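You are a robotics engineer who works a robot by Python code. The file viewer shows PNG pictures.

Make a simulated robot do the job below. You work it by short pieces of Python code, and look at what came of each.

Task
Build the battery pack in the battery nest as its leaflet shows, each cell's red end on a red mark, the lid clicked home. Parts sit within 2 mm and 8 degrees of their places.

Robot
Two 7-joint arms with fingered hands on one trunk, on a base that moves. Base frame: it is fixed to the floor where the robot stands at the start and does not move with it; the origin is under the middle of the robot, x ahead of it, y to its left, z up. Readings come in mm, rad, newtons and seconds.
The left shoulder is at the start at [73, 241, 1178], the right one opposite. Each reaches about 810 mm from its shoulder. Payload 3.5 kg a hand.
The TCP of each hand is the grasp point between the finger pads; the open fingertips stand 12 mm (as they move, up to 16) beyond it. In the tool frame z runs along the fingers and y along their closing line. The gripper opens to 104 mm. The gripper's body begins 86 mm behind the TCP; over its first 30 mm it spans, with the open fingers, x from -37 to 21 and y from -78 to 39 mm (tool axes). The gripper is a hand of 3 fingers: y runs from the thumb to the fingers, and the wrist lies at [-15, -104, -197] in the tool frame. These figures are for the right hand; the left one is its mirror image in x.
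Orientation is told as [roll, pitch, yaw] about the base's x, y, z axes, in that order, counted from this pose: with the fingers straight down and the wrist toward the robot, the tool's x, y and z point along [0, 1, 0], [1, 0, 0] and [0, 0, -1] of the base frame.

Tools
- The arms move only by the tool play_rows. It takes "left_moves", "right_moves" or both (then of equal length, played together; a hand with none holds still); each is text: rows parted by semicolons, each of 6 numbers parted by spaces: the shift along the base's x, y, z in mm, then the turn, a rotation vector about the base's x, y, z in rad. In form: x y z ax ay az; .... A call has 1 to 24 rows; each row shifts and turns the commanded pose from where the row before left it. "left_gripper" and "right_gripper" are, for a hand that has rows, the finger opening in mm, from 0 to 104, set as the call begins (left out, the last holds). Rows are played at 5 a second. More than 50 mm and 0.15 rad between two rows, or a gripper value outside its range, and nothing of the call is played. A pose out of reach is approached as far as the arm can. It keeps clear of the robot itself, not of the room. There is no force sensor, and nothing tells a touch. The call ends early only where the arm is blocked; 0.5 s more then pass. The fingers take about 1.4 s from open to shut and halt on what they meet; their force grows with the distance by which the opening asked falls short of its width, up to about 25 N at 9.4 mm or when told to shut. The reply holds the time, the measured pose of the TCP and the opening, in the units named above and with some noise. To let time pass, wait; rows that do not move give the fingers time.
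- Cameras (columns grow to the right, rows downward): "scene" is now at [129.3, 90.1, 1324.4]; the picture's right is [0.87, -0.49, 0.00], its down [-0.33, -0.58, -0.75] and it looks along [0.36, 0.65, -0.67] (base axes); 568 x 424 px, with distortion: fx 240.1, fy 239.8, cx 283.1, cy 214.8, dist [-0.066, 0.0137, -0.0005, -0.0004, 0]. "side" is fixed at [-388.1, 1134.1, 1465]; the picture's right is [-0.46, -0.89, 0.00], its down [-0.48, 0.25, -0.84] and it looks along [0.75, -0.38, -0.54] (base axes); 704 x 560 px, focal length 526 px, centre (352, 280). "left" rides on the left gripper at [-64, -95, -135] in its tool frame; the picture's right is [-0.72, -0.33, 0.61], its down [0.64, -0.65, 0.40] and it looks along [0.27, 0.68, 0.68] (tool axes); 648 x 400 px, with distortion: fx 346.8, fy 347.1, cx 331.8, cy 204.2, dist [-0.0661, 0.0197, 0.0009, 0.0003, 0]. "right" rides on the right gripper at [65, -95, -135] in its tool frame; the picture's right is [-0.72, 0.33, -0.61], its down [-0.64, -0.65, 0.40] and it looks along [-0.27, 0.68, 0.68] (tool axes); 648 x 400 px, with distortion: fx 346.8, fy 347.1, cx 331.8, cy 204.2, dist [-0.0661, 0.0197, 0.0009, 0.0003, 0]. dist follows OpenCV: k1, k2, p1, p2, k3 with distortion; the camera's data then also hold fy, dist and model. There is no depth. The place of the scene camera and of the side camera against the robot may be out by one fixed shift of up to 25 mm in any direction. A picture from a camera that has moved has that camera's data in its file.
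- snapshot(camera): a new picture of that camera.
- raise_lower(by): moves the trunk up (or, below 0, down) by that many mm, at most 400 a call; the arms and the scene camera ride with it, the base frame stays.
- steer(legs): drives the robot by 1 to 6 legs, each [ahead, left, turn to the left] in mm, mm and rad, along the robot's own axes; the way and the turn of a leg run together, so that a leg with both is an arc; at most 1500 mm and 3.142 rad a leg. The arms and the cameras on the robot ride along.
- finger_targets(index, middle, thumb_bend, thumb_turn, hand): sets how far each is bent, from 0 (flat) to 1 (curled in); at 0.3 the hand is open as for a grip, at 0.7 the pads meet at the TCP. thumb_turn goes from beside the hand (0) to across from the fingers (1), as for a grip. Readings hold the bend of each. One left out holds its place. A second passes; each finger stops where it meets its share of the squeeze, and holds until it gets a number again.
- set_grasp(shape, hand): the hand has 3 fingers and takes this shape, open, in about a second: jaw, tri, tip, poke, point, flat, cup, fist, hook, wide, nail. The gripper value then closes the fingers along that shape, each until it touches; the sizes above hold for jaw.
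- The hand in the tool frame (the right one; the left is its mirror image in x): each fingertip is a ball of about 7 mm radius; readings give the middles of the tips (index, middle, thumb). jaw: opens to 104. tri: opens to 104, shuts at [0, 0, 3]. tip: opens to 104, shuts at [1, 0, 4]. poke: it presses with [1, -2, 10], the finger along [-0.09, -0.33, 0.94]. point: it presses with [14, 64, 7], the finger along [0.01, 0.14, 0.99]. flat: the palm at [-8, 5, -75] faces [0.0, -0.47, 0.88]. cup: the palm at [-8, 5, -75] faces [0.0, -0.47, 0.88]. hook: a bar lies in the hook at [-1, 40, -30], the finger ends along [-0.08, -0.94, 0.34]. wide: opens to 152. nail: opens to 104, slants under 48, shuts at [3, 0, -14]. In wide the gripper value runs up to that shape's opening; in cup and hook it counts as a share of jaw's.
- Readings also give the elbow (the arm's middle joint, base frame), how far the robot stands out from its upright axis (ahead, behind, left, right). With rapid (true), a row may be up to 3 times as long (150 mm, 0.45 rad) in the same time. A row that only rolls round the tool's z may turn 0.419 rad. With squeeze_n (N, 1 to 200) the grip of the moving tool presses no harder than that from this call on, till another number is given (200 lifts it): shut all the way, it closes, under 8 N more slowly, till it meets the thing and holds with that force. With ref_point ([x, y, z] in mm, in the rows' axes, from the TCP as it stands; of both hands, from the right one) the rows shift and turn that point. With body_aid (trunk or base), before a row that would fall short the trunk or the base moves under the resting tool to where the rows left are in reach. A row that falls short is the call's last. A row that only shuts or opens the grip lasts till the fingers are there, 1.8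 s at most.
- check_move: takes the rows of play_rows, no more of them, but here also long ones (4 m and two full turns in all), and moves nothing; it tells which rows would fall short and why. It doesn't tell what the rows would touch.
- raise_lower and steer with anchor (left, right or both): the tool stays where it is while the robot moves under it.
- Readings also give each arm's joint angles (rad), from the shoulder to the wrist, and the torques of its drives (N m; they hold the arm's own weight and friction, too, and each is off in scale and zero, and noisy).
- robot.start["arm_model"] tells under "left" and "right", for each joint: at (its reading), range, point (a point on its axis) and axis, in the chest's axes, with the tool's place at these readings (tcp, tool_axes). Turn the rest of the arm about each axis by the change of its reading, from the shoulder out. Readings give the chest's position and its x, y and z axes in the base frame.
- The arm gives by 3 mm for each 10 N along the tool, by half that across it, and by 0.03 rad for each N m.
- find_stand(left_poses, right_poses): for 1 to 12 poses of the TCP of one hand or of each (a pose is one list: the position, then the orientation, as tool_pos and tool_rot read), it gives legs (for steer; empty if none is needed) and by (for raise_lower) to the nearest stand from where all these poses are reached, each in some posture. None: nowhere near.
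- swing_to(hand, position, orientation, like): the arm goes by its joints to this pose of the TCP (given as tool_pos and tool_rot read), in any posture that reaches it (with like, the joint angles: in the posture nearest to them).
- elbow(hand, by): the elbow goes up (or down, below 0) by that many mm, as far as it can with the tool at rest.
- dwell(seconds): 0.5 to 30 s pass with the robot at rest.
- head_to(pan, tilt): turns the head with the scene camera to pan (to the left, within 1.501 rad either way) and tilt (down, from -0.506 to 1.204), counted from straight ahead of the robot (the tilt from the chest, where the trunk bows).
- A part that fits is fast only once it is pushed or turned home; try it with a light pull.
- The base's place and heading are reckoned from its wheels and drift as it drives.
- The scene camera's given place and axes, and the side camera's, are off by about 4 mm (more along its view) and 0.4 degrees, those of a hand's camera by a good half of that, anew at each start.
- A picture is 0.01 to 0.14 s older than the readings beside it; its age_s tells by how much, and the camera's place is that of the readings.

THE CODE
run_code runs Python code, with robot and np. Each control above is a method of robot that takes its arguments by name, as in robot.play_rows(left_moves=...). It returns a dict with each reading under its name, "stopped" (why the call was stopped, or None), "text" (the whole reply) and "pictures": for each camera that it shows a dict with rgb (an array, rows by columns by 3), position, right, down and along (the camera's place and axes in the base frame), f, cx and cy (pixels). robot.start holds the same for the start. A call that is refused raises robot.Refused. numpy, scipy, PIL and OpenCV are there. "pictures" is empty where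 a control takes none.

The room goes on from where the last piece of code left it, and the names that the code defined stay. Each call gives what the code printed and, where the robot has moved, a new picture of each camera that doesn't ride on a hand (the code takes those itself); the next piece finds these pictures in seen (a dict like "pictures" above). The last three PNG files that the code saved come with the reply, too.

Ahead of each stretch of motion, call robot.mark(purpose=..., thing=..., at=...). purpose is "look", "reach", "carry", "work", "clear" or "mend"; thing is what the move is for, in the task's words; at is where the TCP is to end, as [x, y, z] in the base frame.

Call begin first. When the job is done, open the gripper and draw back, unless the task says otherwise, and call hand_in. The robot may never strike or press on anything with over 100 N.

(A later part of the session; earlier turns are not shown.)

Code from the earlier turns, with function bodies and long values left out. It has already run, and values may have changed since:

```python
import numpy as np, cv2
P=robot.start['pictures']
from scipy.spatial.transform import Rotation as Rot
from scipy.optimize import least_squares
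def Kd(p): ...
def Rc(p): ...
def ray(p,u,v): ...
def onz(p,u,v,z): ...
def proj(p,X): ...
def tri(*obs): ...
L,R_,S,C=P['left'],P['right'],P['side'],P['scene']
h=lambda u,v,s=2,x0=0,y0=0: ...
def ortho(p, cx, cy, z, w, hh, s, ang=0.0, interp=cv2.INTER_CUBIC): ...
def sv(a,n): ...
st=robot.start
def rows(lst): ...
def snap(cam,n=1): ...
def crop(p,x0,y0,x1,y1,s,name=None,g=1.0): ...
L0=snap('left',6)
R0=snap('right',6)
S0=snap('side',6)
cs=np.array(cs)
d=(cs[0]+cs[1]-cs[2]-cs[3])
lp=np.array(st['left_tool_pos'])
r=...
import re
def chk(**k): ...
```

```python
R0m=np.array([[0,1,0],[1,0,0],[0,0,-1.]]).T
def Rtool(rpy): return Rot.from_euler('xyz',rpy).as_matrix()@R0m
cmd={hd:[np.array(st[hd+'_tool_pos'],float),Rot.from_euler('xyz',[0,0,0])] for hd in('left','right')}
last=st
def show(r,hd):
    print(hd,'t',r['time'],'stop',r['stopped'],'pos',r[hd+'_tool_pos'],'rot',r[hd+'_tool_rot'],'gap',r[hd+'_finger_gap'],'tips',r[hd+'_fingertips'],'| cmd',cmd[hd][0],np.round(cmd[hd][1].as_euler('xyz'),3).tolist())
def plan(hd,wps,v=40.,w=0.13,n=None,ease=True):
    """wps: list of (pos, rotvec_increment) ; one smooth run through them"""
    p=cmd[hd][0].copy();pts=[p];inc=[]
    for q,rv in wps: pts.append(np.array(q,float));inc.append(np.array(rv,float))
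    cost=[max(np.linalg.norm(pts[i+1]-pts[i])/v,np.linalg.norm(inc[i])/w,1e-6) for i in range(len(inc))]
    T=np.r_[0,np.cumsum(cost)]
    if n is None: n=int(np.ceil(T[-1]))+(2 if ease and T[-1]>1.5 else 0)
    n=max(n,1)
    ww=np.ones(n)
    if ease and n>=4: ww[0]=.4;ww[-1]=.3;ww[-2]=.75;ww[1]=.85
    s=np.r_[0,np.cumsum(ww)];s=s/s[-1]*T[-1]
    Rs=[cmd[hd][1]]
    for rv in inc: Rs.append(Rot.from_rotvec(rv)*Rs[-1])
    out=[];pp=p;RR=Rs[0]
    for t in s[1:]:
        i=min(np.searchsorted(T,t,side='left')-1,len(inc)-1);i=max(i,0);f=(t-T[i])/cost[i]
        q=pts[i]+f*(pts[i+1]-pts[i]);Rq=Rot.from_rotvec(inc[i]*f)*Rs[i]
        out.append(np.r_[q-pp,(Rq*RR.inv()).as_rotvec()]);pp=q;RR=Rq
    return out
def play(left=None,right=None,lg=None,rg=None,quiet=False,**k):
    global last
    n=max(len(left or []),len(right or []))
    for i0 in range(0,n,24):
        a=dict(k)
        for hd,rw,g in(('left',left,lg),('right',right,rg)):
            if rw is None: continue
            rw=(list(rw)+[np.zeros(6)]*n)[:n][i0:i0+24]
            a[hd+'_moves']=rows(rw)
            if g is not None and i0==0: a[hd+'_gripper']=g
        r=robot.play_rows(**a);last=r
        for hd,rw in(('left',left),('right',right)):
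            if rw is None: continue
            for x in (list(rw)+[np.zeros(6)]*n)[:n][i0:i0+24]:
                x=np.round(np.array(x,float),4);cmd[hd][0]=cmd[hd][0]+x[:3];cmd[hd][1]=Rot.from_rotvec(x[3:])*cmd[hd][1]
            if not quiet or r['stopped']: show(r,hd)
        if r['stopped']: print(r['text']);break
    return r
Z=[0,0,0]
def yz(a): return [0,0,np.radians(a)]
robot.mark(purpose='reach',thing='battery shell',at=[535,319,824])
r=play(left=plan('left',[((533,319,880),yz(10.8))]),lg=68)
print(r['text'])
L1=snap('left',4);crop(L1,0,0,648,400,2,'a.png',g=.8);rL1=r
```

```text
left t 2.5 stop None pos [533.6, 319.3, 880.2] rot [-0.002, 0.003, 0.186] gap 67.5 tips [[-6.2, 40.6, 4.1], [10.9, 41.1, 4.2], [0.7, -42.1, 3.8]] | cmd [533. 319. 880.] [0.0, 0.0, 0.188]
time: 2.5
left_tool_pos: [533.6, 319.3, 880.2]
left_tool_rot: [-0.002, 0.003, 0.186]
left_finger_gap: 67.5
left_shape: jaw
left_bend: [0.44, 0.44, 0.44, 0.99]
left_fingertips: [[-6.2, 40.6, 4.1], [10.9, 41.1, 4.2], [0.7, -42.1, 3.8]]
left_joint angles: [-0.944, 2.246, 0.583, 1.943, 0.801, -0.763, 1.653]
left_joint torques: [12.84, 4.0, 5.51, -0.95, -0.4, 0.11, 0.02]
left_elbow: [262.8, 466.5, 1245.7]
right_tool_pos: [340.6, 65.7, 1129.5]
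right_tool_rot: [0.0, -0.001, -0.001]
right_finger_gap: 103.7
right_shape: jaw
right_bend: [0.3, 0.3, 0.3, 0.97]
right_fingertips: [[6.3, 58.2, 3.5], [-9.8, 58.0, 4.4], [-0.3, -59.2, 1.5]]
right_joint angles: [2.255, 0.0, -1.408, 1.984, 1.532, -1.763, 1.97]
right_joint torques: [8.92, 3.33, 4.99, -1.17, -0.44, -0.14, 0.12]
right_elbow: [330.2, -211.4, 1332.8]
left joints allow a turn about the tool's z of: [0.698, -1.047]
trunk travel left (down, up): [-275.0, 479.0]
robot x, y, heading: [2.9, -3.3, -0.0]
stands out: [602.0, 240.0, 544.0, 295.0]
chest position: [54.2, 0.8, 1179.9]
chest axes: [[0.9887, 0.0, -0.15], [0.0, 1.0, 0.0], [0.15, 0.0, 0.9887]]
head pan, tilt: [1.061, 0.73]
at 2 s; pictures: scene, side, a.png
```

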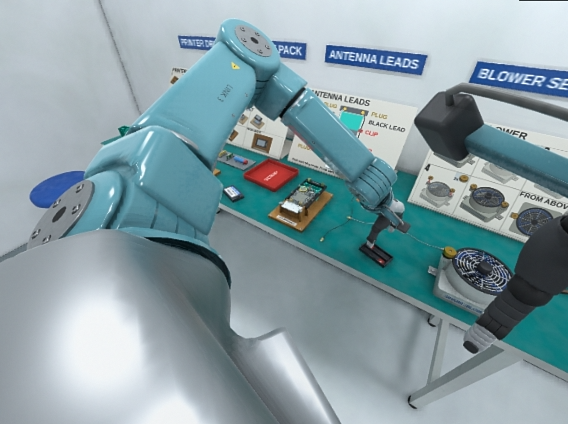

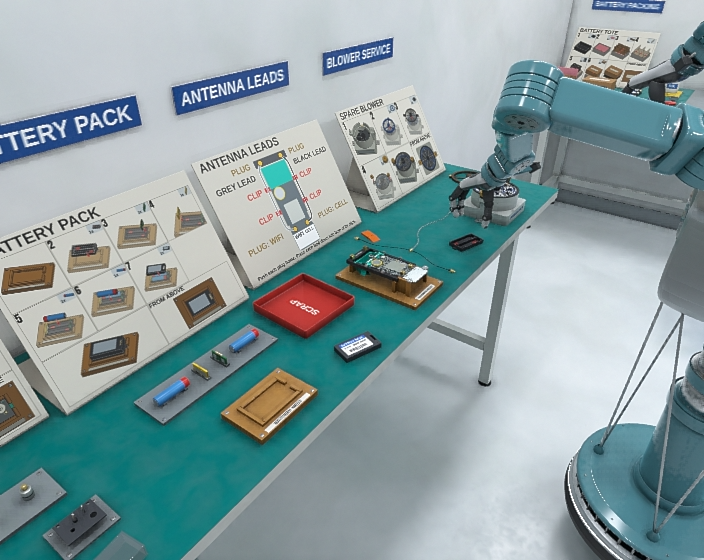

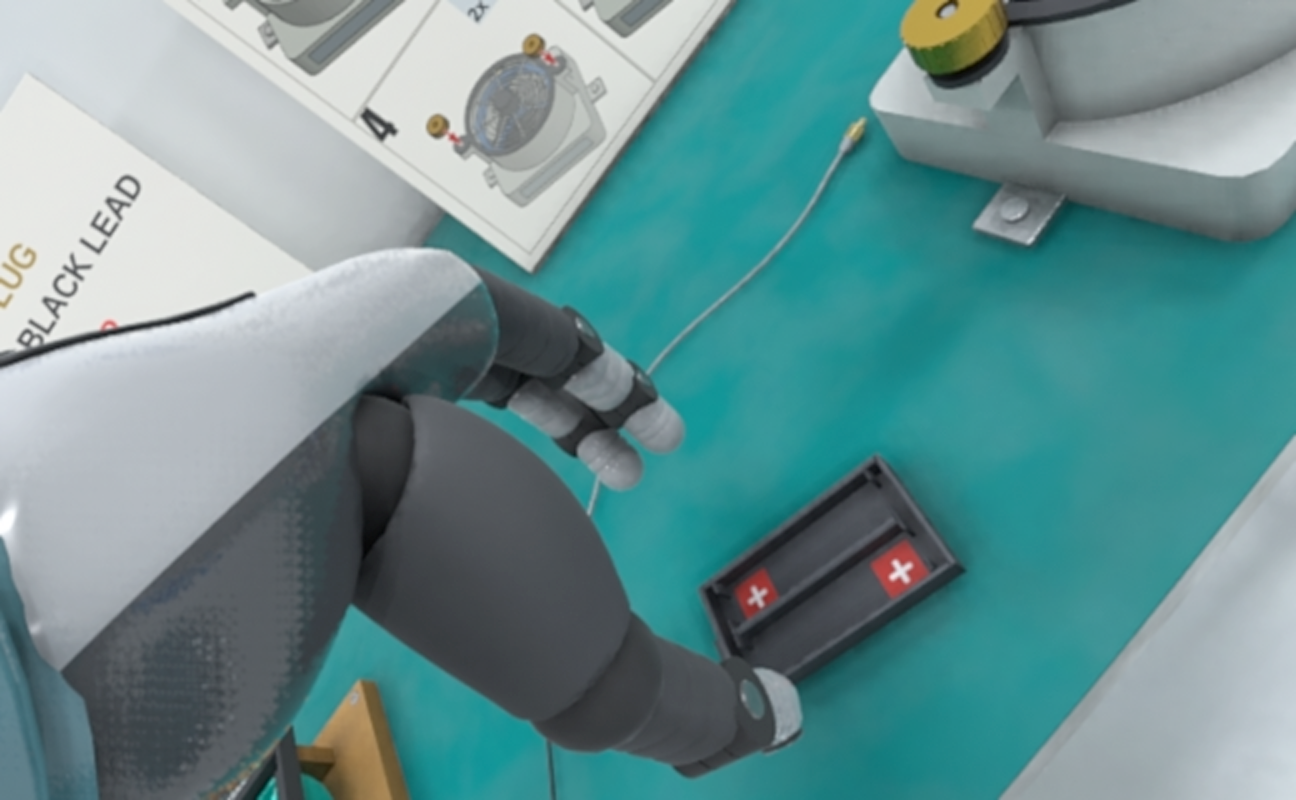

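```python
def tipsw(r,hd):
    return np.array(r[hd+'_tool_pos'])+np.array(r[hd+'_fingertips'])@Rtool(r[hd+'_tool_rot']).T
def mark(a,pts,x0,y0,s,col=(255,0,0),rad=3):
    a=np.ascontiguousarray(a)
    for u,v in np.atleast_2d(pts):
        cv2.circle(a,(int(round((u-x0+.5)*s-.5)),int(round((v-y0+.5)*s-.5))),rad,col,-1)
    return a
L1=snap('left',8)
a=crop(L1,280,170,500,400,5,g=.55)
a=mark(a,proj(L1,cs),280,170,5);a=mark(a,proj(L1,tipsw(rL1,'left')),280,170,5,(255,255,0))
sv(a,'a.png')
crop(L1,340,220,490,350,8,'b.png',g=.45);
```

```text
at 2 s; pictures: a.png, b.png
```

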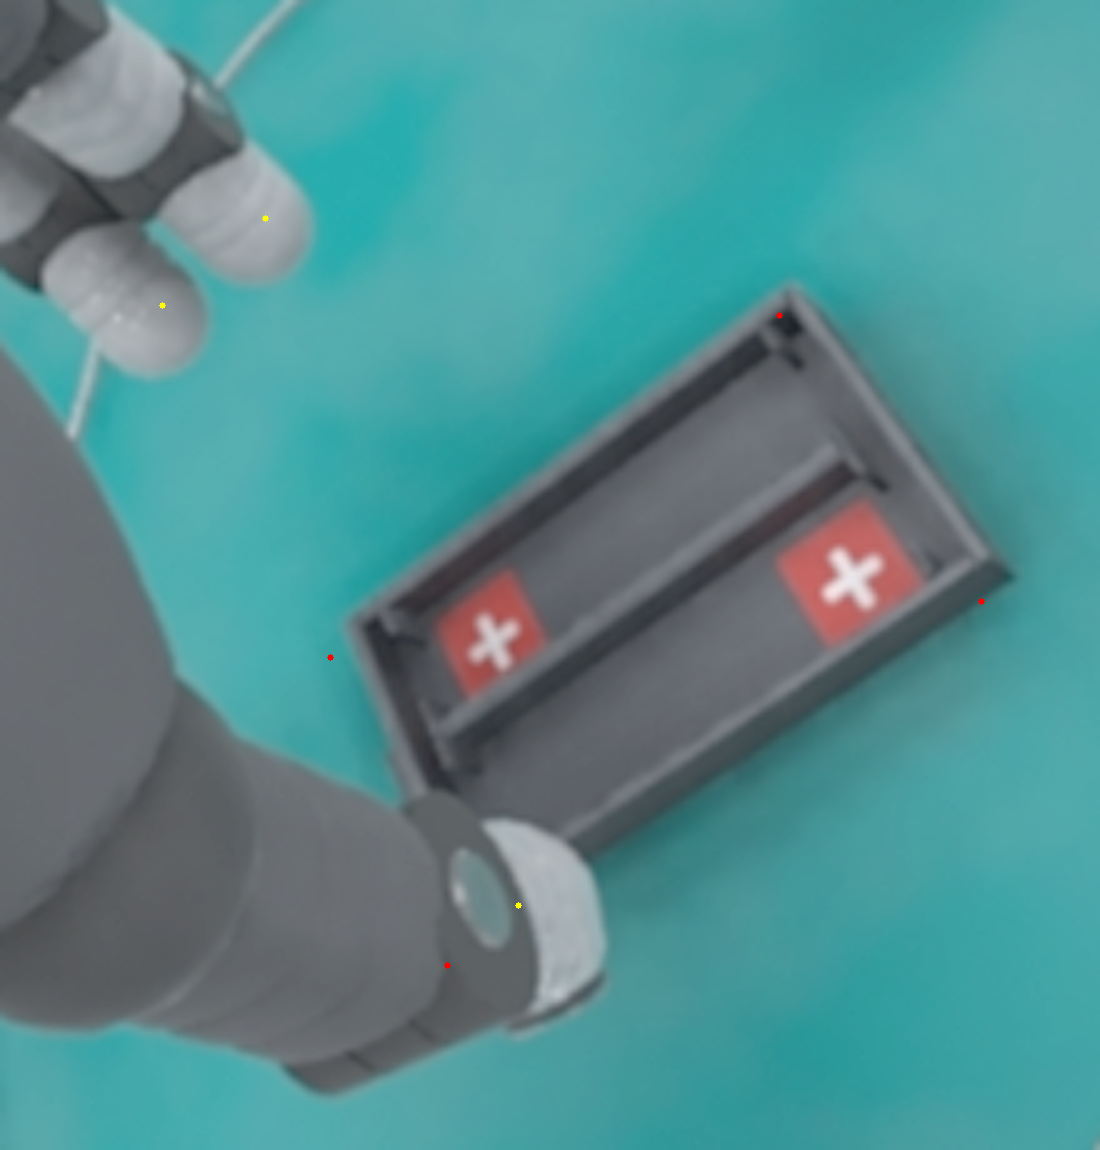

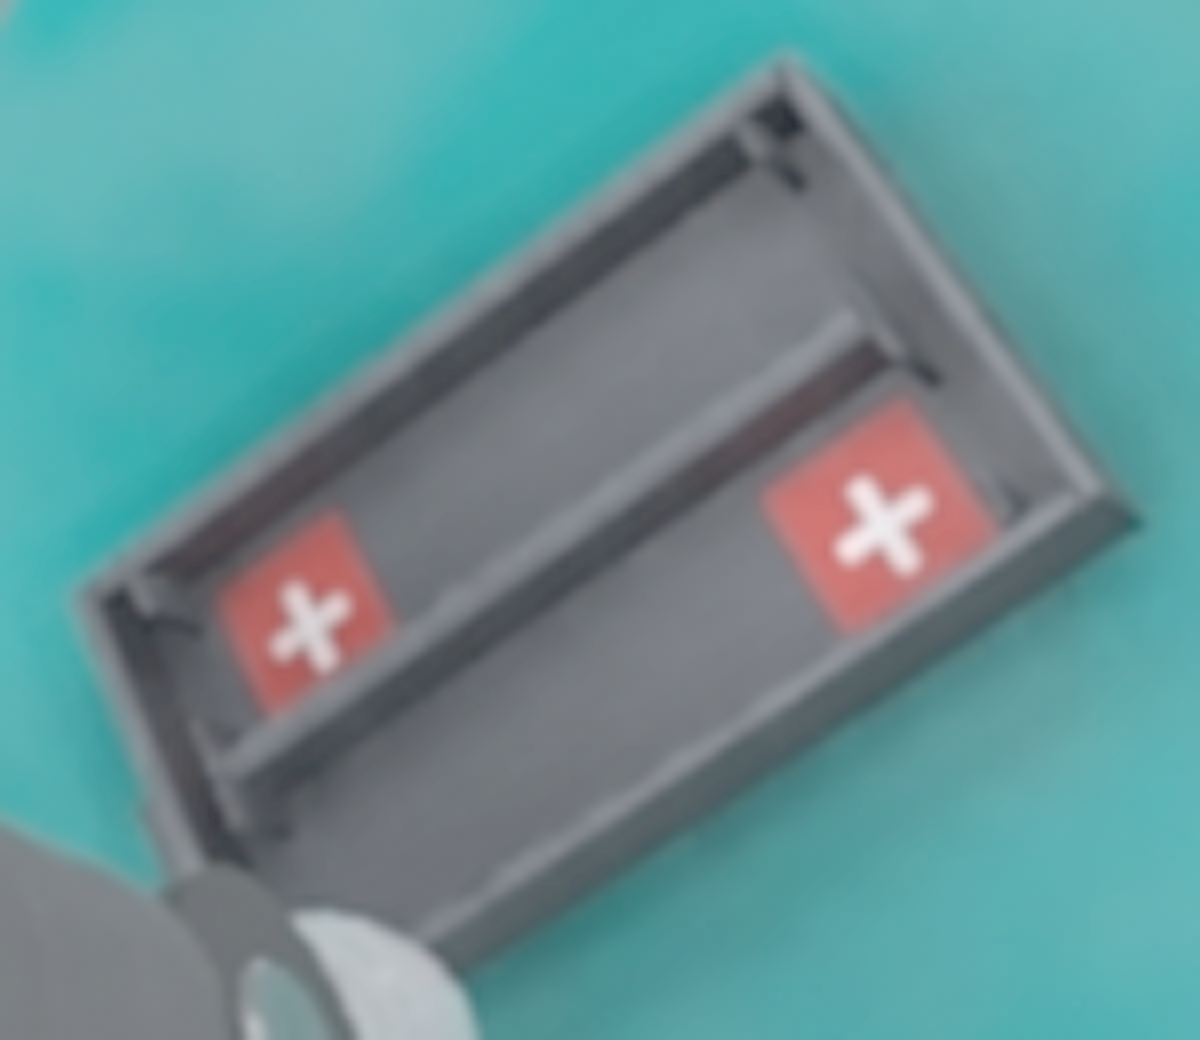

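```python
def tiles(lst,rad=12,s=8,g=.7,ncol=6,name='a.png'):
    T=[]
    for p,u,v,lab in lst:
        M=np.array([[s,0,rad*s-u*s],[0,s,rad*s-v*s]],float)
        a=cv2.warpAffine(p['rgb'],M,(2*rad*s,2*rad*s),flags=cv2.INTER_CUBIC)
        a=np.ascontiguousarray((255*(a/255.)**g).astype('u1'))
        c=rad*s
        for dx,dy in((1,0),(-1,0),(0,1),(0,-1)): cv2.line(a,(c+dx*5,c+dy*5),(c+dx*14,c+dy*14),(255,255,0),1)
        cv2.putText(a,lab,(2,12),0,.45,(255,0,255),1);a[-1]=0;a[:,-1]=0
        T.append(a)
    while len(T)%ncol: T.append(np.zeros_like(T[0]))
    sv(np.vstack([np.hstack(T[i:i+ncol]) for i in range(0,len(T),ncol)]),name)
PIC={'L0':L0,'R0':R0,'L1':L1}
OBS={
'plus1':{'L0':h(187,367,7,450,90),'R0':h(985-700,192,7,45,70),'L1':h(311,627,8,340,220)},
'plus2':{'L0':h(468,214,7,450,90),'R0':h(1150-700,405,7,45,70),'L1':h(884,526,8,340,220)},
'c0':{'L0':h(75,380,7,450,90),'R0':h(250,85,7,45,70),'L1':h(72,595,8,340,220)},
'c2':{'L0':h(580,133,7,450,90),'R0':h(503,468,7,45,70),'L1':h(1103,487,8,340,220)},
'c3':{'L0':h(372,57,7,450,90),'R0':h(635,328,7,45,70),'L1':h(790,50,8,340,220)},
'b2':{'L0':h(586,168,7,450,90),'R0':h(500,490,7,45,70),'L1':h(1143,522,8,340,220)},
'screw':{'L0':h(1045,78),'R0':h(404,270),'L1':h(1014,208)},
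'plug2':{'L0':h(934,68),'R0':h(440,196),'L1':h(855,132)},
'leafB':{'L0':h(704,204),'L1':h(531,272)},
'leafA':{'L0':h(366,88),'L1':h(27,72)},
'nscrew':{'L0':h(658,466),'L1':h(357,697)},
'nut4a':{'L0':h(637,107),'L1':h(437,126)},
'nut4b':{'L0':h(694,53),'L1':h(533,45)},
}
tiles([(PIC[k],*uv,n+' '+k) for n,o in OBS.items() for k,uv in o.items()],ncol=7)
```

```text
at 2 s; pictures: a.png
```

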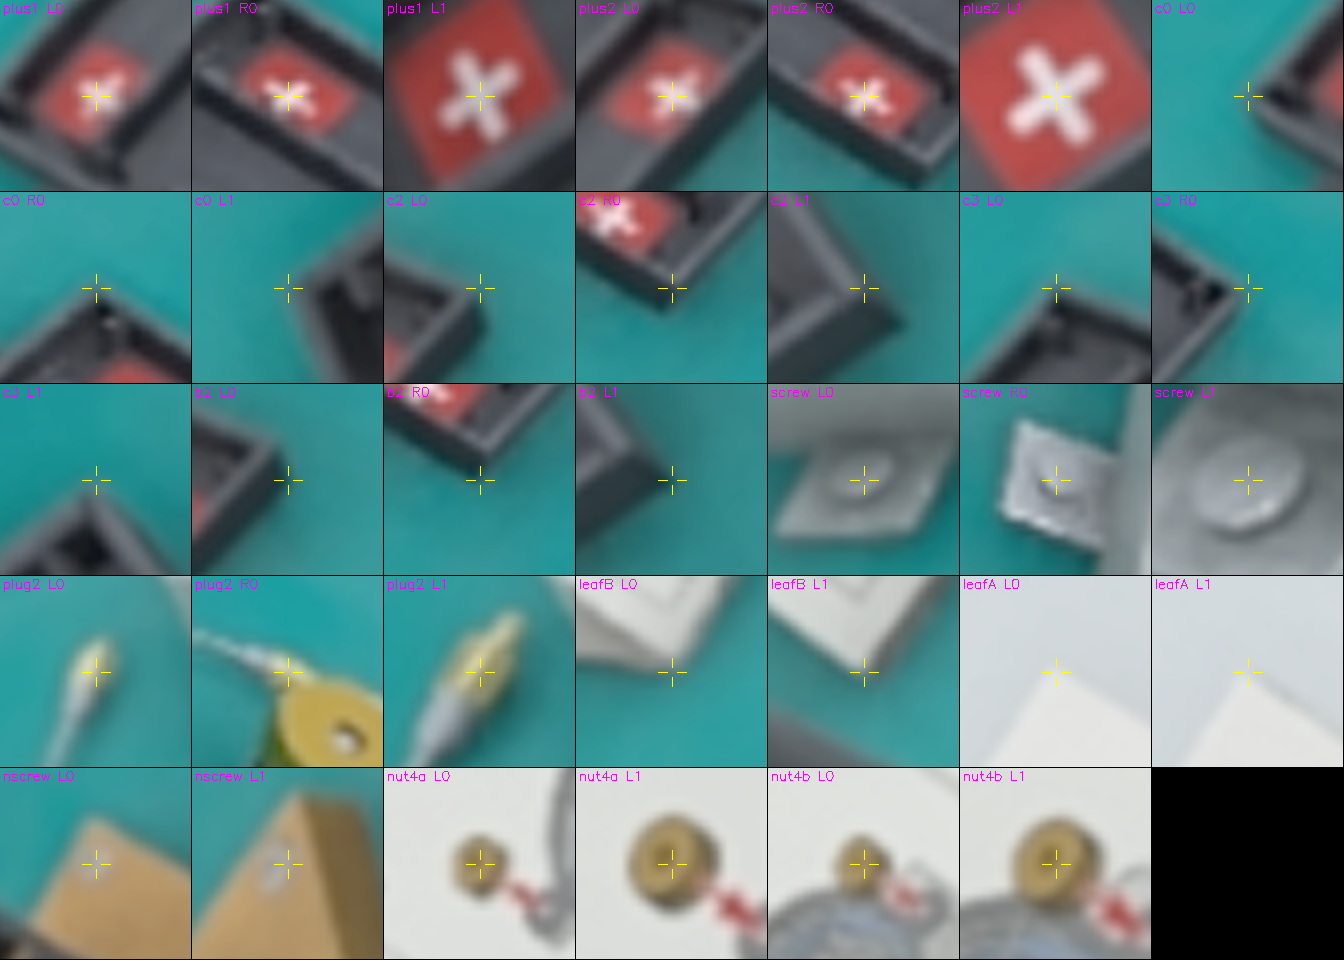

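```python
OBS['nscrew']['L1']=(OBS['nscrew']['L1'][0]-1.2,OBS['nscrew']['L1'][1]+.5)
del OBS['plug2']['R0']
CAL={'L':np.zeros(6),'R':np.zeros(6)}
def adj(p,c):
    q=dict(p);R=Rc(p);q['position']=np.array(p['position'])+R@c[:3]
    R2=R@Rot.from_rotvec(c[3:]/1000.).as_matrix();q['right'],q['down'],q['along']=R2.T;return q
FIX=[('L1',tipsw(rL1,'left')[0],h(255,226,5,280,170),2.0),('L1',tipsw(rL1,'left')[1],h(150,317,5,280,170),2.0)]
def BA(OBS,FIX,sig=.5,sp=(2.2,4.0),sn=(.3,1.0),verbose=True):
    names=list(OBS);pk=sorted({k for o in OBS.values() for k in o}|{f[0] for f in FIX})
    X0=[tri(*[(PIC[k],*uv) for k,uv in OBS[n].items()])[0] for n in names]
    x0=np.r_[CAL['L'],CAL['R'],np.zeros(6*len(pk)),np.ravel(X0)]
    def un(x):
        cal={'L':x[:6],'R':x[6:12]};e=x[12:12+6*len(pk)].reshape(-1,6)
        return cal,e,{k:adj(PIC[k],cal[k[0]]+e[i]) for i,k in enumerate(pk)},x[12+6*len(pk):].reshape(-1,3)
    def f(x,det=False):
        cal,e,pp,X=un(x);res=[];lab=[]
        for i,n in enumerate(names):
            for k,uv in OBS[n].items(): res.append((proj(pp[k],X[i])[0]-uv)/sig);lab.append(n+k)
        for k,Xf,uv,s in FIX: res.append((proj(pp[k],Xf)[0]-uv)/s);lab.append('fix'+k)
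        if det: return list(zip(lab,res))
        s6=np.repeat(sp,3);n6=np.repeat(sn,3)
        return np.r_[np.ravel(res),cal['L']/s6,cal['R']/s6,(e/n6).ravel()]
    s=least_squares(f,x0,loss='soft_l1',f_scale=2.);cal,e,pp,X=un(s.x)
    cov=np.linalg.inv(s.jac.T@s.jac);sd=np.sqrt(np.diag(cov))
    if verbose:
        print('cost',s.cost,'L',cal['L'],sd[:6],'R',cal['R'],sd[6:12])
        for i,n in enumerate(names): print(n,X[i],sd[12+6*len(pk)+3*i:][:3])
        print([(l,np.round(r,1).tolist()) for l,r in f(s.x,True) if np.abs(r).max()>1.8]);print(dict(zip(pk,np.round(e,1).tolist())))
    return cal,dict(zip(names,X)),pp
cal,X,pp=BA(OBS,FIX)
```

```text
cost 10.7422980191554 L [ 1.26 -0.26  1.34  2.63 -2.69 -1.45] [1.02 1.03 2.03 3.01 2.74 3.05] R [ 2.36  0.71  0.64 -0.64  5.53 -1.25] [2.12 1.72 1.97 3.07 3.57 3.35]
plus1 [549.22 342.63 802.08] [1.49 1.38 2.07]
plus2 [535.28 291.72 802.21] [1.51 1.29 2.24]
c0 [557.1  359.49 812.15] [1.49 1.4  1.98]
c2 [527.2  273.44 811.18] [1.52 1.25 2.28]
c3 [572.55 281.16 809.21] [1.74 1.27 2.41]
b2 [527.47 273.68 801.26] [1.52 1.26 2.31]
screw [632.14 201.23 806.57] [2.62 1.21 3.13]
plug2 [722.97 229.04 804.89] [3.32 1.36 3.13]
leafB [814.09 433.56 801.27] [3.02 1.86 2.6 ]
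leafA [ 909.09  572.   1063.02] [2.8  2.04 2.16]
nscrew [592.49 584.74 808.94] [1.66 1.75 1.98]
nut4a [869.92 419.32 888.64] [3.18 1.79 2.26]
nut4b [893.96 348.31 873.86] [3.65 1.69 2.42]
[]
{'L0': [-0.1, -0.1, 0.0, 0.1, -0.3, -0.6], 'L1': [0.1, 0.1, 0.0, 0.1, 0.2, 0.5], 'R0': [0.0, 0.0, 0.0, -0.0, 0.3, -0.1]}
at 2 s; pictures: none, as the robot has not moved
```

```python
robot.mark(purpose='reach',thing='battery shell',at=[542,316,814])
r=play(left=plan('left',[((541.5,316.3,832),yz(0.4))],v=20))
L2=snap('left',8);PIC['L2']=L2;rL2=r
q=adj(L2,cal['L'])
a=crop(L2,280,170,500,400,5,g=.55)
a=mark(a,proj(q,[X[k] for k in('c0','c2','c3','b2','plus1','plus2')]),280,170,5);a=mark(a,proj(q,tipsw(r,'left')),280,170,5,(255,255,0))
sv(a,'a.png')
tiles([(L2,*proj(q,X[n])[0],n) for n in X],ncol=7,name='b.png')
print({n:proj(q,X[n])[0] for n in X})
```

```text
left t 3.8 stop None pos [539.9, 315.6, 834.9] rot [-0.001, 0.002, 0.194] gap 67.5 tips [[-6.2, 40.6, 4.1], [10.9, 41.1, 4.2], [0.7, -42.1, 3.8]] | cmd [541.5 316.3 832. ] [0.0, 0.0, 0.195]
{'plus1': array([335.33, 295.06]), 'plus2': array([415.45, 280.79]), 'c0': array([302.05, 290.32]), 'c2': array([445.92, 275.1 ]), 'c3': array([404.64, 210.3 ]), 'b2': array([452.97, 280.17]), 'screw': array([489.02,  68.08]), 'plug2': array([403.6 ,  33.28]), 'leafB': array([235.89, 119.32]), 'leafA': array([-43.76,   5.22]), 'nscrew': array([129.86, 349.02]), 'nut4a': array([183.45,  38.27]), 'nut4b': array([235.7 ,  -5.63])}
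at 4 s; pictures: scene, side, a.png, b.png
```

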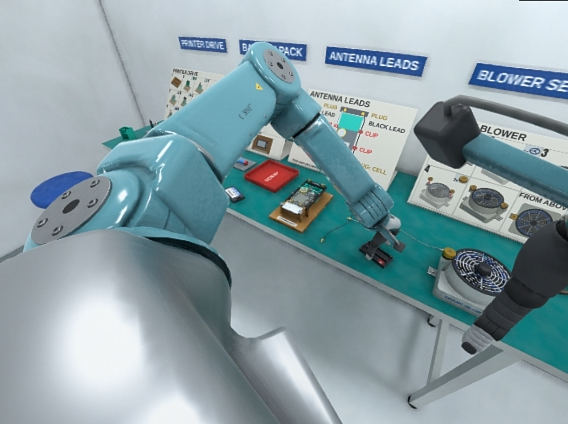

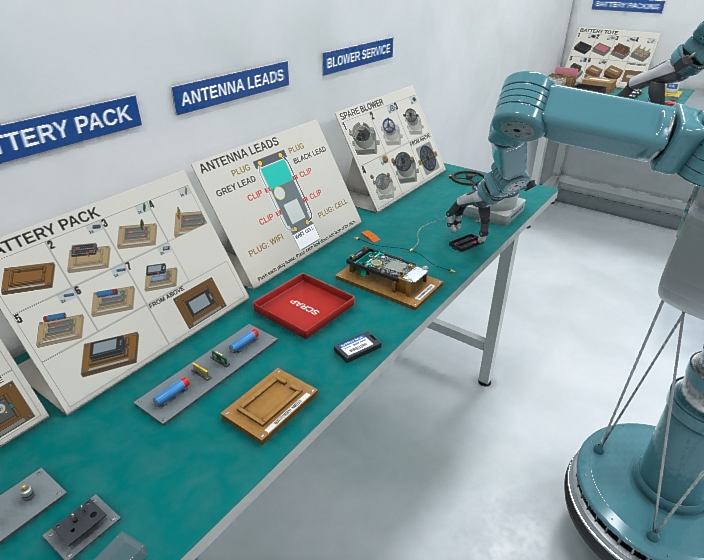

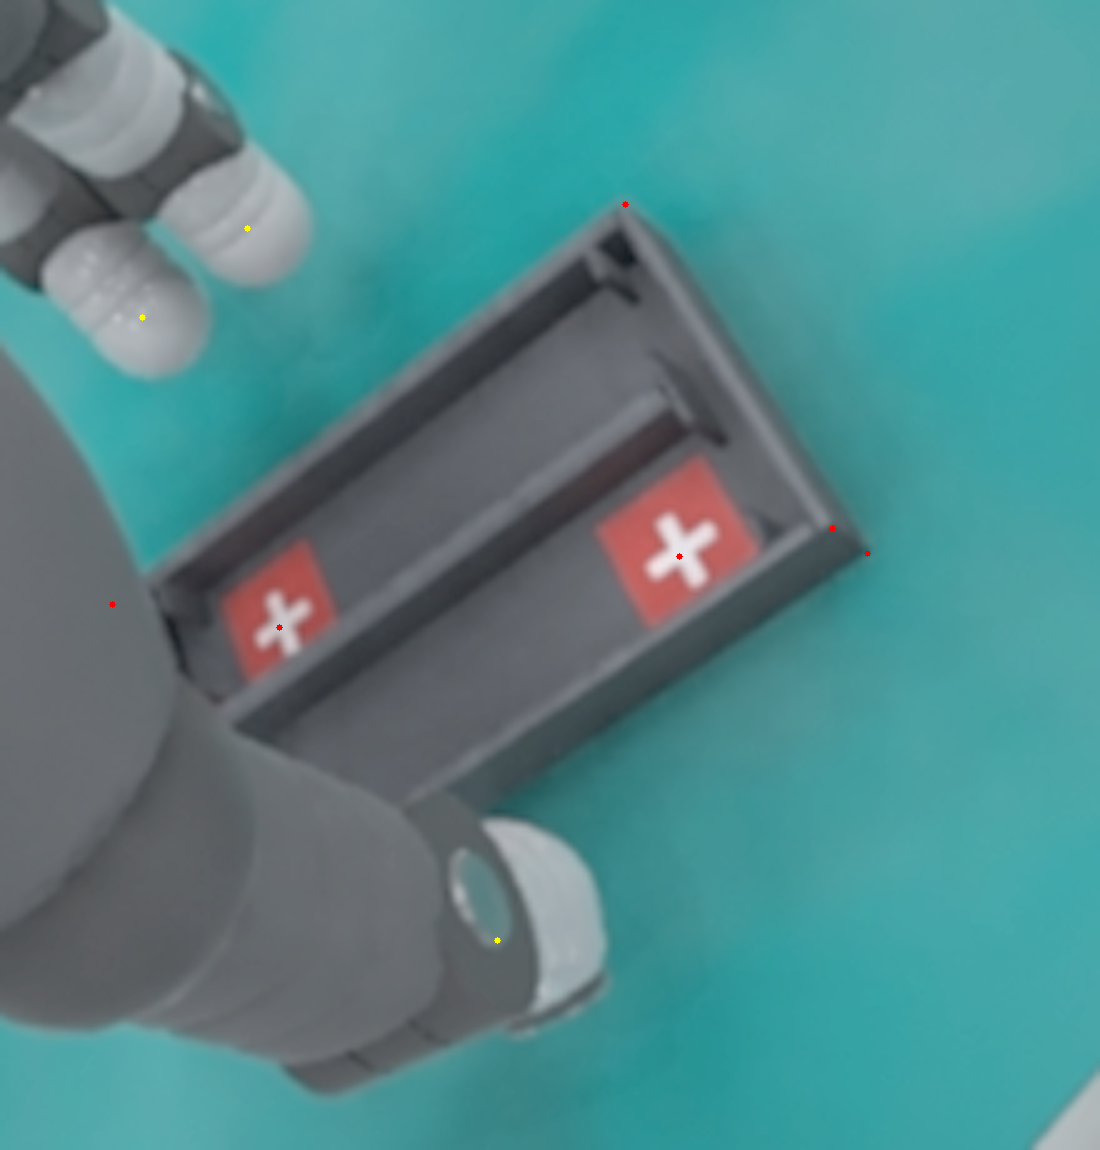

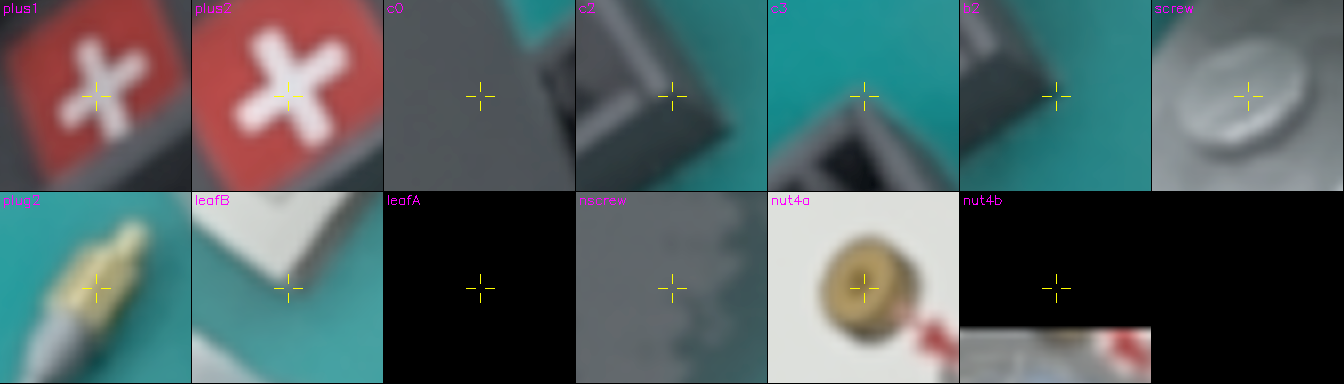

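```python
print(r['text'])
# camera mount from the start readings
CM={}
for hd,sg in(('left',-1),('right',1)):
    p=P[hd];Rt=Rtool(st[hd+'_tool_rot'])
    CM[hd]=(Rt.T@(p['position']-np.array(st[hd+'_tool_pos'])),Rt.T@Rc(p));print(CM[hd][0],CM[hd][1].T.round(4).tolist())
def tcp_from(p,hd):
    Rt=Rc(p)@CM[hd][1].T;return p['position']-Rt@CM[hd][0],Rt
for i in range(4):
    t,Rt=tcp_from(snap('left'),'left');print(t,Rot.from_matrix(Rt@R0m.T).as_euler('xyz')*1000)
for p in (L1,L2):
    t,Rt=tcp_from(p,'left');print(t,Rot.from_matrix(Rt@R0m.T).as_euler('xyz')*1000)
print(robot.snapshot(camera='left').keys())
```

```text
time: 3.8
left_tool_pos: [539.9, 315.6, 834.9]
left_tool_rot: [-0.001, 0.002, 0.194]
left_finger_gap: 67.5
left_shape: jaw
left_bend: [0.44, 0.44, 0.44, 0.99]
left_fingertips: [[-6.2, 40.6, 4.1], [10.9, 41.1, 4.2], [0.7, -42.1, 3.8]]
left_joint angles: [-1.117, 2.325, 0.595, 1.834, 0.658, -0.712, 1.808]
left_joint torques: [13.74, 2.3, 5.19, -1.01, -0.38, -0.13, 0.02]
left_elbow: [287.6, 448.1, 1224.9]
right_tool_pos: [340.4, 65.7, 1129.5]
right_tool_rot: [0.0, -0.001, 0.001]
right_finger_gap: 103.7
right_shape: jaw
right_bend: [0.3, 0.3, 0.3, 0.97]
right_fingertips: [[6.3, 58.2, 3.5], [-9.8, 58.0, 4.4], [-0.3, -59.2, 1.5]]
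right_joint angles: [2.244, 0.002, -1.419, 1.99, 1.524, -1.756, 1.974]
right_joint torques: [9.83, 3.0, 5.32, -1.67, -0.43, -0.19, 0.09]
right_elbow: [326.6, -209.7, 1334.2]
left joints allow a turn about the tool's z of: [1.571, -0.698]
trunk travel left (down, up): [-275.0, 479.0]
robot x, y, heading: [2.9, -3.3, -0.0]
stands out: [609.0, 240.0, 527.0, 295.0]
chest position: [51.8, -1.3, 1182.9]
chest axes: [[0.9893, 0.0, -0.1461], [0.0, 1.0, 0.0001], [0.1461, -0.0001, 0.9893]]
head pan, tilt: [1.061, 0.73]
[ -64.17  -95.8  -136.27] [[-0.7176, -0.3269, 0.615], [0.6421, -0.6526, 0.4023], [0.2698, 0.6836, 0.6782]]
[  65.    -95.33 -135.1 ] [[-0.7192, 0.3285, -0.6122], [-0.6419, -0.6514, 0.4045], [-0.2659, 0.6839, 0.6794]]
[542.47 315.65 832.31] [ -5.23  -0.08 195.42]
[542.47 315.65 832.31] [ -5.23  -0.08 195.42]
[542.47 315.65 832.31] [ -5.23  -0.08 195.42]
[542.47 315.65 832.31] [ -5.23  -0.08 195.42]
[534.34 319.41 880.31] [ -3.31   2.18 186.43]
[542.47 315.65 832.31] [ -5.23  -0.08 195.42]
dict_keys(['stopped', 'text', 'taken', 'pictures'])
at 4 s; pictures: none, as the robot has not moved
```

```python
print(r['pictures'].keys(), seen.keys())
for rr in (st,rL1,rL2):
  for hd in ('left','right'):
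    if hd in rr['pictures']:
        p=rr['pictures'][hd];Rt=Rtool(rr[hd+'_tool_rot'])
        print(hd,Rt.T@(p['position']-np.array(rr[hd+'_tool_pos'])),(Rt.T@Rc(p)).T.round(4).tolist())
pr={n:proj(q,X[n])[0] for n in X}
OBS['plus1']['L2']=pr['plus1']+[.6,-.9];OBS['plus2']['L2']=pr['plus2']+[.4,-1.1];OBS['screw']['L2']=pr['screw']+[-.6,-.2]
OBS['nut4a']['L2']=pr['nut4a']+[.5,0];OBS['leafB']['L2']=pr['leafB']+[0,-.2];OBS['b2']['L2']=pr['b2']+[.3,-.6];OBS['c3']['L2']=pr['c3']+[-.3,-.3];OBS['c2']['L2']=pr['c2']+[-.3,-.4]
cal,X,pp=BA(OBS,FIX)
```

```text
dict_keys([]) dict_keys(['scene', 'side'])
left [ -64.17  -95.8  -136.27] [[-0.7176, -0.3269, 0.615], [0.6421, -0.6526, 0.4023], [0.2698, 0.6836, 0.6782]]
right [  65.    -95.33 -135.1 ] [[-0.7192, 0.3285, -0.6122], [-0.6419, -0.6514, 0.4045], [-0.2659, 0.6839, 0.6794]]
cost 12.255000603673825 L [ 1.31 -0.09  1.1   2.99 -3.11 -1.31] [0.95 0.96 1.98 2.79 2.54 2.95] R [ 2.27  0.71  0.76 -0.47  5.69 -1.49] [2.09 1.71 1.96 3.05 3.57 3.35]
plus1 [549.56 342.7  801.57] [1.43 1.35 1.9 ]
plus2 [535.58 291.67 801.76] [1.45 1.26 2.08]
c0 [557.19 359.54 812.05] [1.46 1.36 1.9 ]
c2 [527.13 273.48 811.28] [1.46 1.22 2.13]
c3 [572.48 281.2  809.37] [1.65 1.24 2.2 ]
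b2 [527.54 273.62 800.98] [1.45 1.23 2.16]
screw [632.04 201.33 806.81] [2.45 1.16 2.76]
plug2 [723.28 228.95 804.79] [3.22 1.33 2.97]
leafB [814.25 433.59 801.49] [2.6  1.76 2.23]
leafA [ 909.28  572.07 1063.38] [2.69 1.99 2.03]
nscrew [592.63 584.96 808.93] [1.63 1.69 1.9 ]
nut4a [870.84 419.51 888.47] [2.69 1.7  1.99]
nut4b [894.3  348.29 874.01] [3.58 1.65 2.27]
[]
{'L0': [-0.1, -0.1, 0.0, 0.1, -0.4, -0.6], 'L1': [0.1, -0.0, 0.1, 0.2, 0.2, 0.3], 'L2': [-0.0, 0.1, -0.1, -0.1, -0.0, 0.1], 'R0': [0.0, 0.0, 0.0, -0.0, 0.3, -0.1]}
at 4 s; pictures: none, as the robot has not moved
```

```python
robot.mark(purpose='reach',thing='battery shell',at=[542.5,317,813])
r=play(left=plan('left',[((542.5,317,813),yz(0))],v=8),lg=58)
r=play(left=[np.zeros(6)],lg=0,squeeze_n=10)
L3=snap('left',4);rL3=r
print(tcp_from(L3,'left')[0])
a=crop(L3,280,170,500,400,5,g=.55)
q=adj(L3,cal['L'])
a=mark(a,proj(q,[X[k] for k in('c0','c2','c3','b2','plus1','plus2')]),280,170,5);a=mark(a,proj(q,tipsw(r,'left')),280,170,5,(255,255,0))
sv(a,'a.png')
```

```text
left t 5.0 stop None pos [541.4, 316.4, 814.7] rot [-0.001, 0.0, 0.194] gap 57.1 tips [[-6.7, 35.6, 3.4], [11.0, 36.1, 4.1], [-0.4, -36.5, 2.6]] | cmd [542.5 317.  813. ] [0.0, 0.0, 0.195]
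left t 6.5 stop None pos [541.3, 316.3, 814.7] rot [-0.001, 0.002, 0.194] gap 38.5 tips [[-6.5, 26.6, 4.5], [11.4, 26.7, 3.8], [0.2, -28.6, 3.5]] | cmd [542.5 317.  813. ] [0.0, 0.0, 0.195]
[542.16 316.29 813.74]
at 7 s; pictures: scene, side, a.png
```

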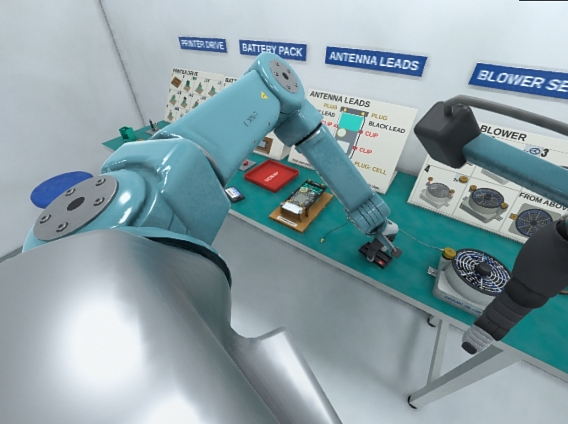

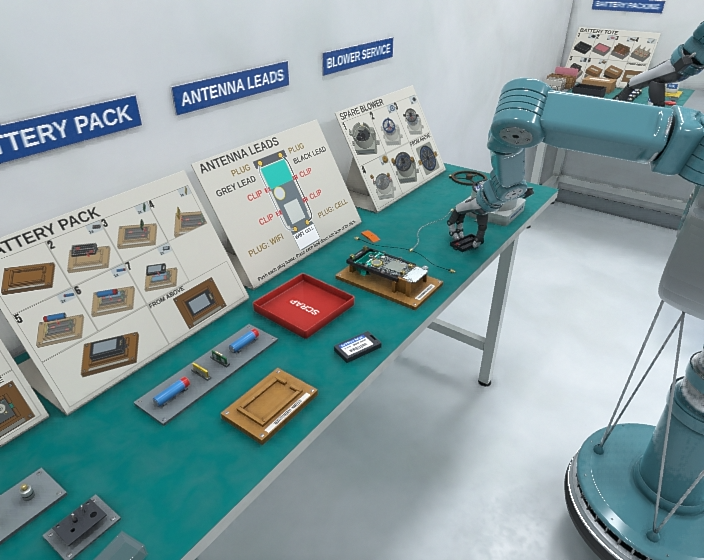

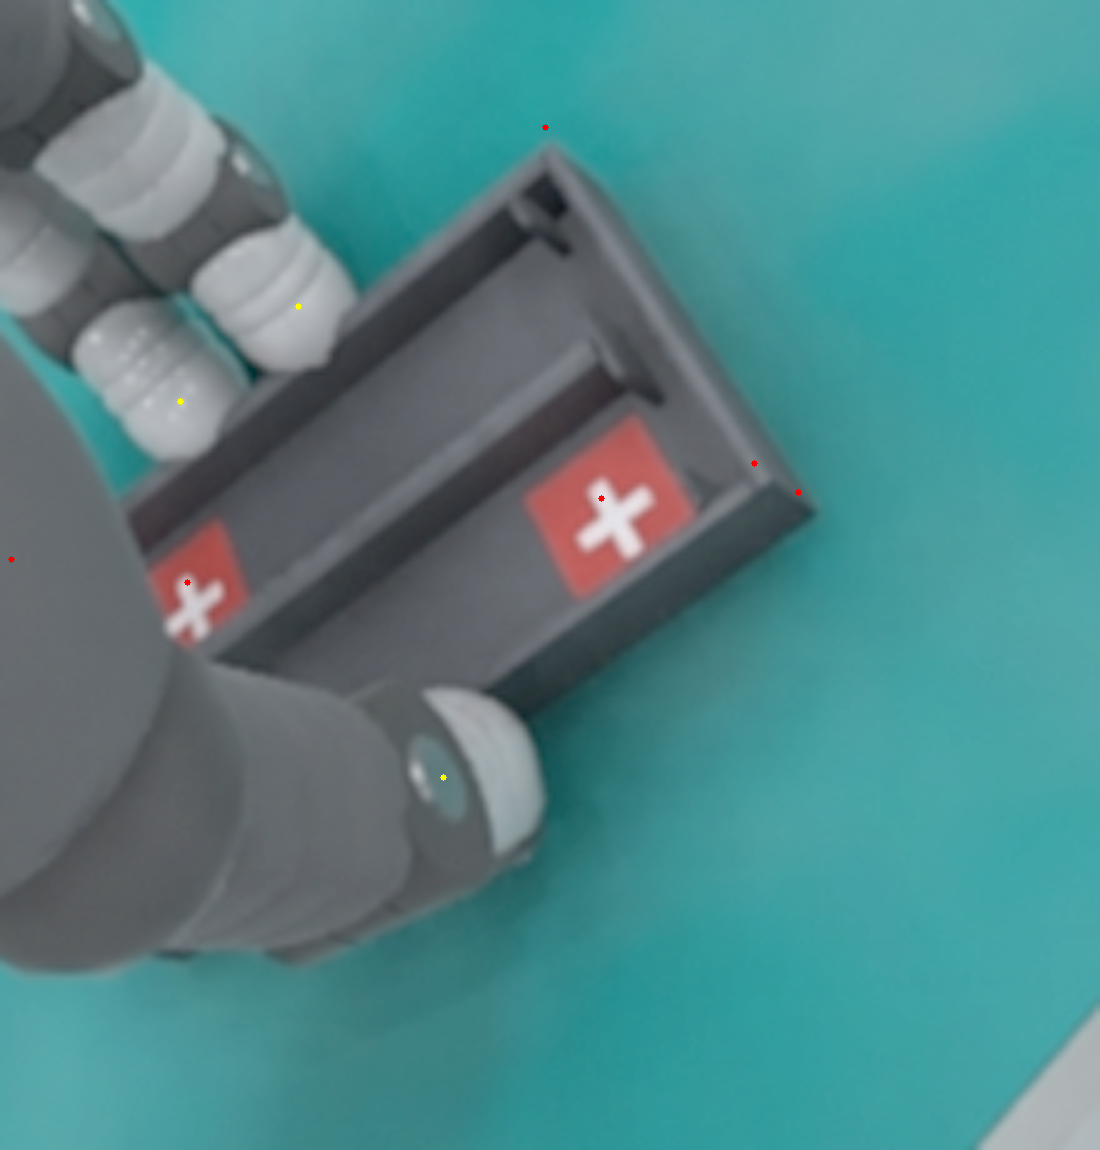

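```python
def grid(a,s,step=10,col=(255,255,0)):
    a=np.ascontiguousarray(a);H,W=a.shape[:2]
    for i in range(-30,31):
        for j in range(-30,31):
            x=W/2+i*step*s;y=H/2+j*step*s
            if 0<=x<W and 0<=y<H: cv2.circle(a,(int(x),int(y)),3 if i==j==0 else 1,col,-1)
    return a
def gam(a,g): return (255*(a/255.)**g).astype('u1')
yaw=np.radians(11.1)
A=[grid(gam(ortho(adj(p,cal['L']),542.4,316.8,810.3,100,60,12,yaw),.5),12) for p in (L2,L3)]
sv(np.vstack(A),'a.png')
```

```text
at 7 s; pictures: a.png
```

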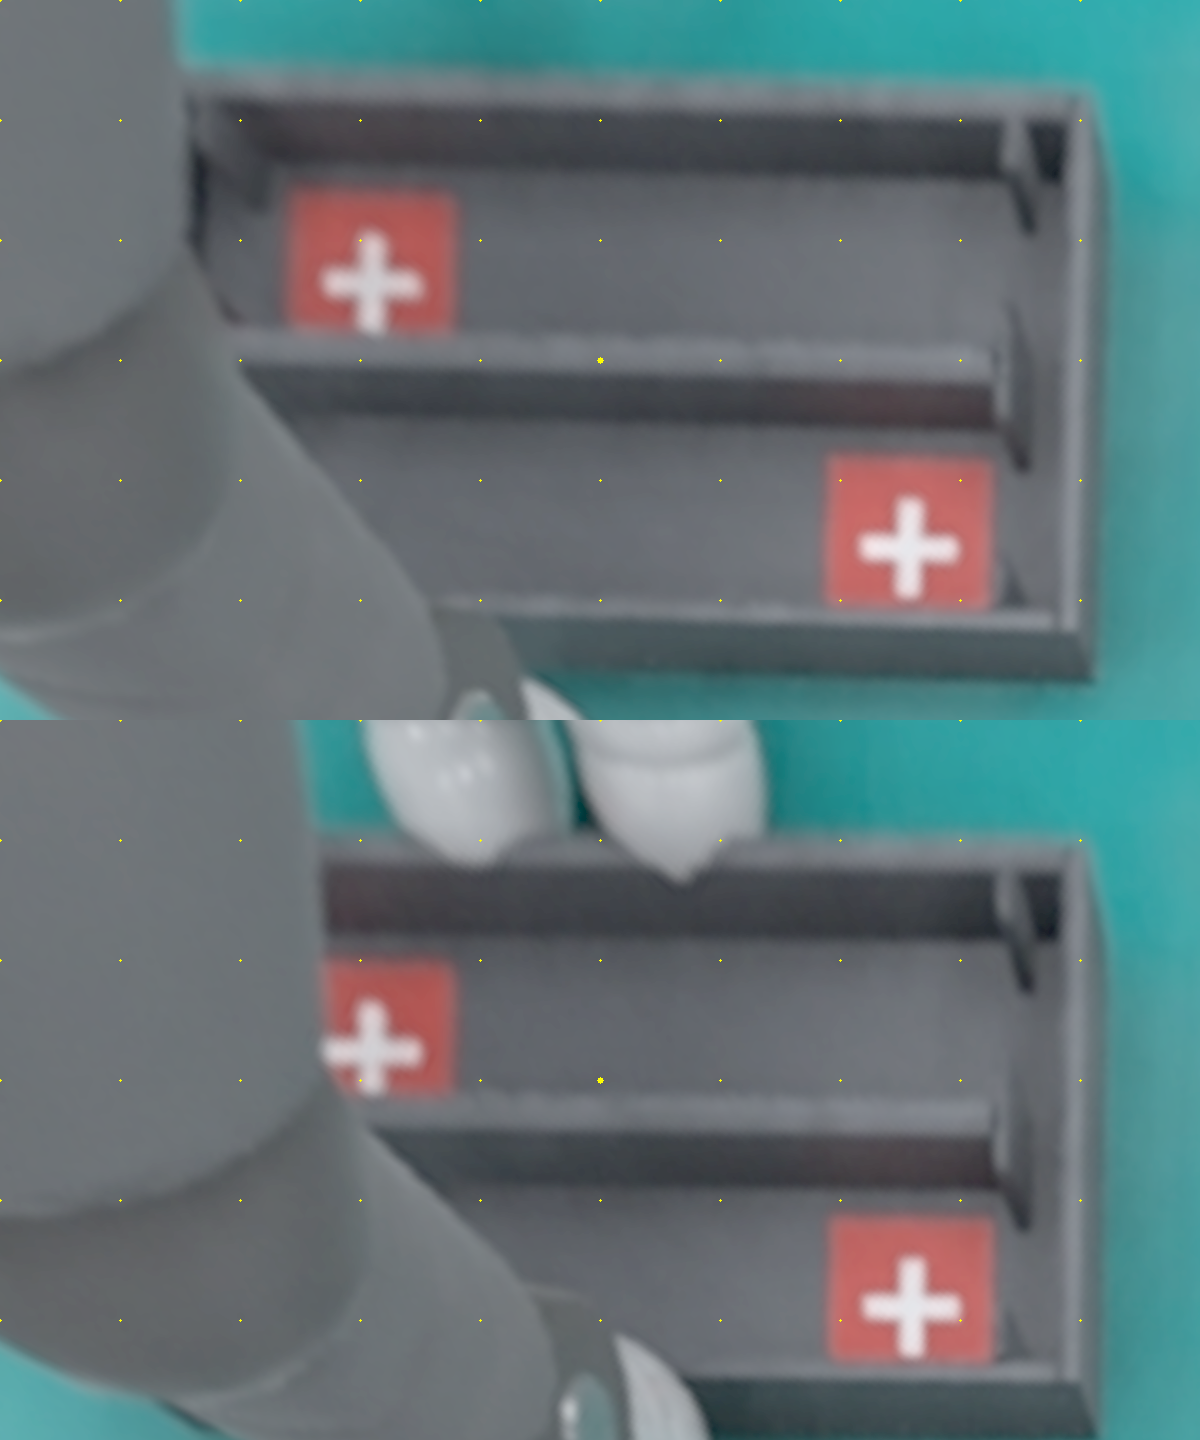

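```python
robot.mark(purpose='mend',thing='battery shell',at=[541,317,811])
r=play(left=[np.zeros(6),np.array([-.5,0,-1.6,0,0,0]),np.array([-.5,0,-1.6,0,0,0])],lg=48)
r=play(left=[np.zeros(6)],lg=0,squeeze_n=10)
L4=snap('left',4);rL4=r
print(tcp_from(L4,'left')[0])
a=crop(L4,280,170,500,400,5,g=.55)
q=adj(L4,cal['L'])
a=mark(a,proj(q,[X[k] for k in('c0','c2','c3','b2','plus1','plus2')]),280,170,5);a=mark(a,proj(q,tipsw(r,'left')),280,170,5,(255,255,0))
sv(a,'a.png')
```

```text
left t 8.0 stop None pos [541.0, 316.7, 812.2] rot [-0.002, -0.002, 0.196] gap 47.2 tips [[-6.3, 31.5, 4.6], [11.5, 31.1, 4.3], [0.1, -32.1, 3.0]] | cmd [541.5 317.  809.8] [0.0, 0.0, 0.195]
left t 8.7 stop None pos [540.6, 316.3, 812.4] rot [-0.002, 0.0, 0.195] gap 39.8 tips [[-5.8, 26.4, 3.5], [10.6, 26.3, 4.2], [-0.6, -31.0, 4.0]] | cmd [541.5 317.  809.8] [0.0, 0.0, 0.195]
[543.24 315.79 811.37]
at 9 s; pictures: scene, side, a.png
```

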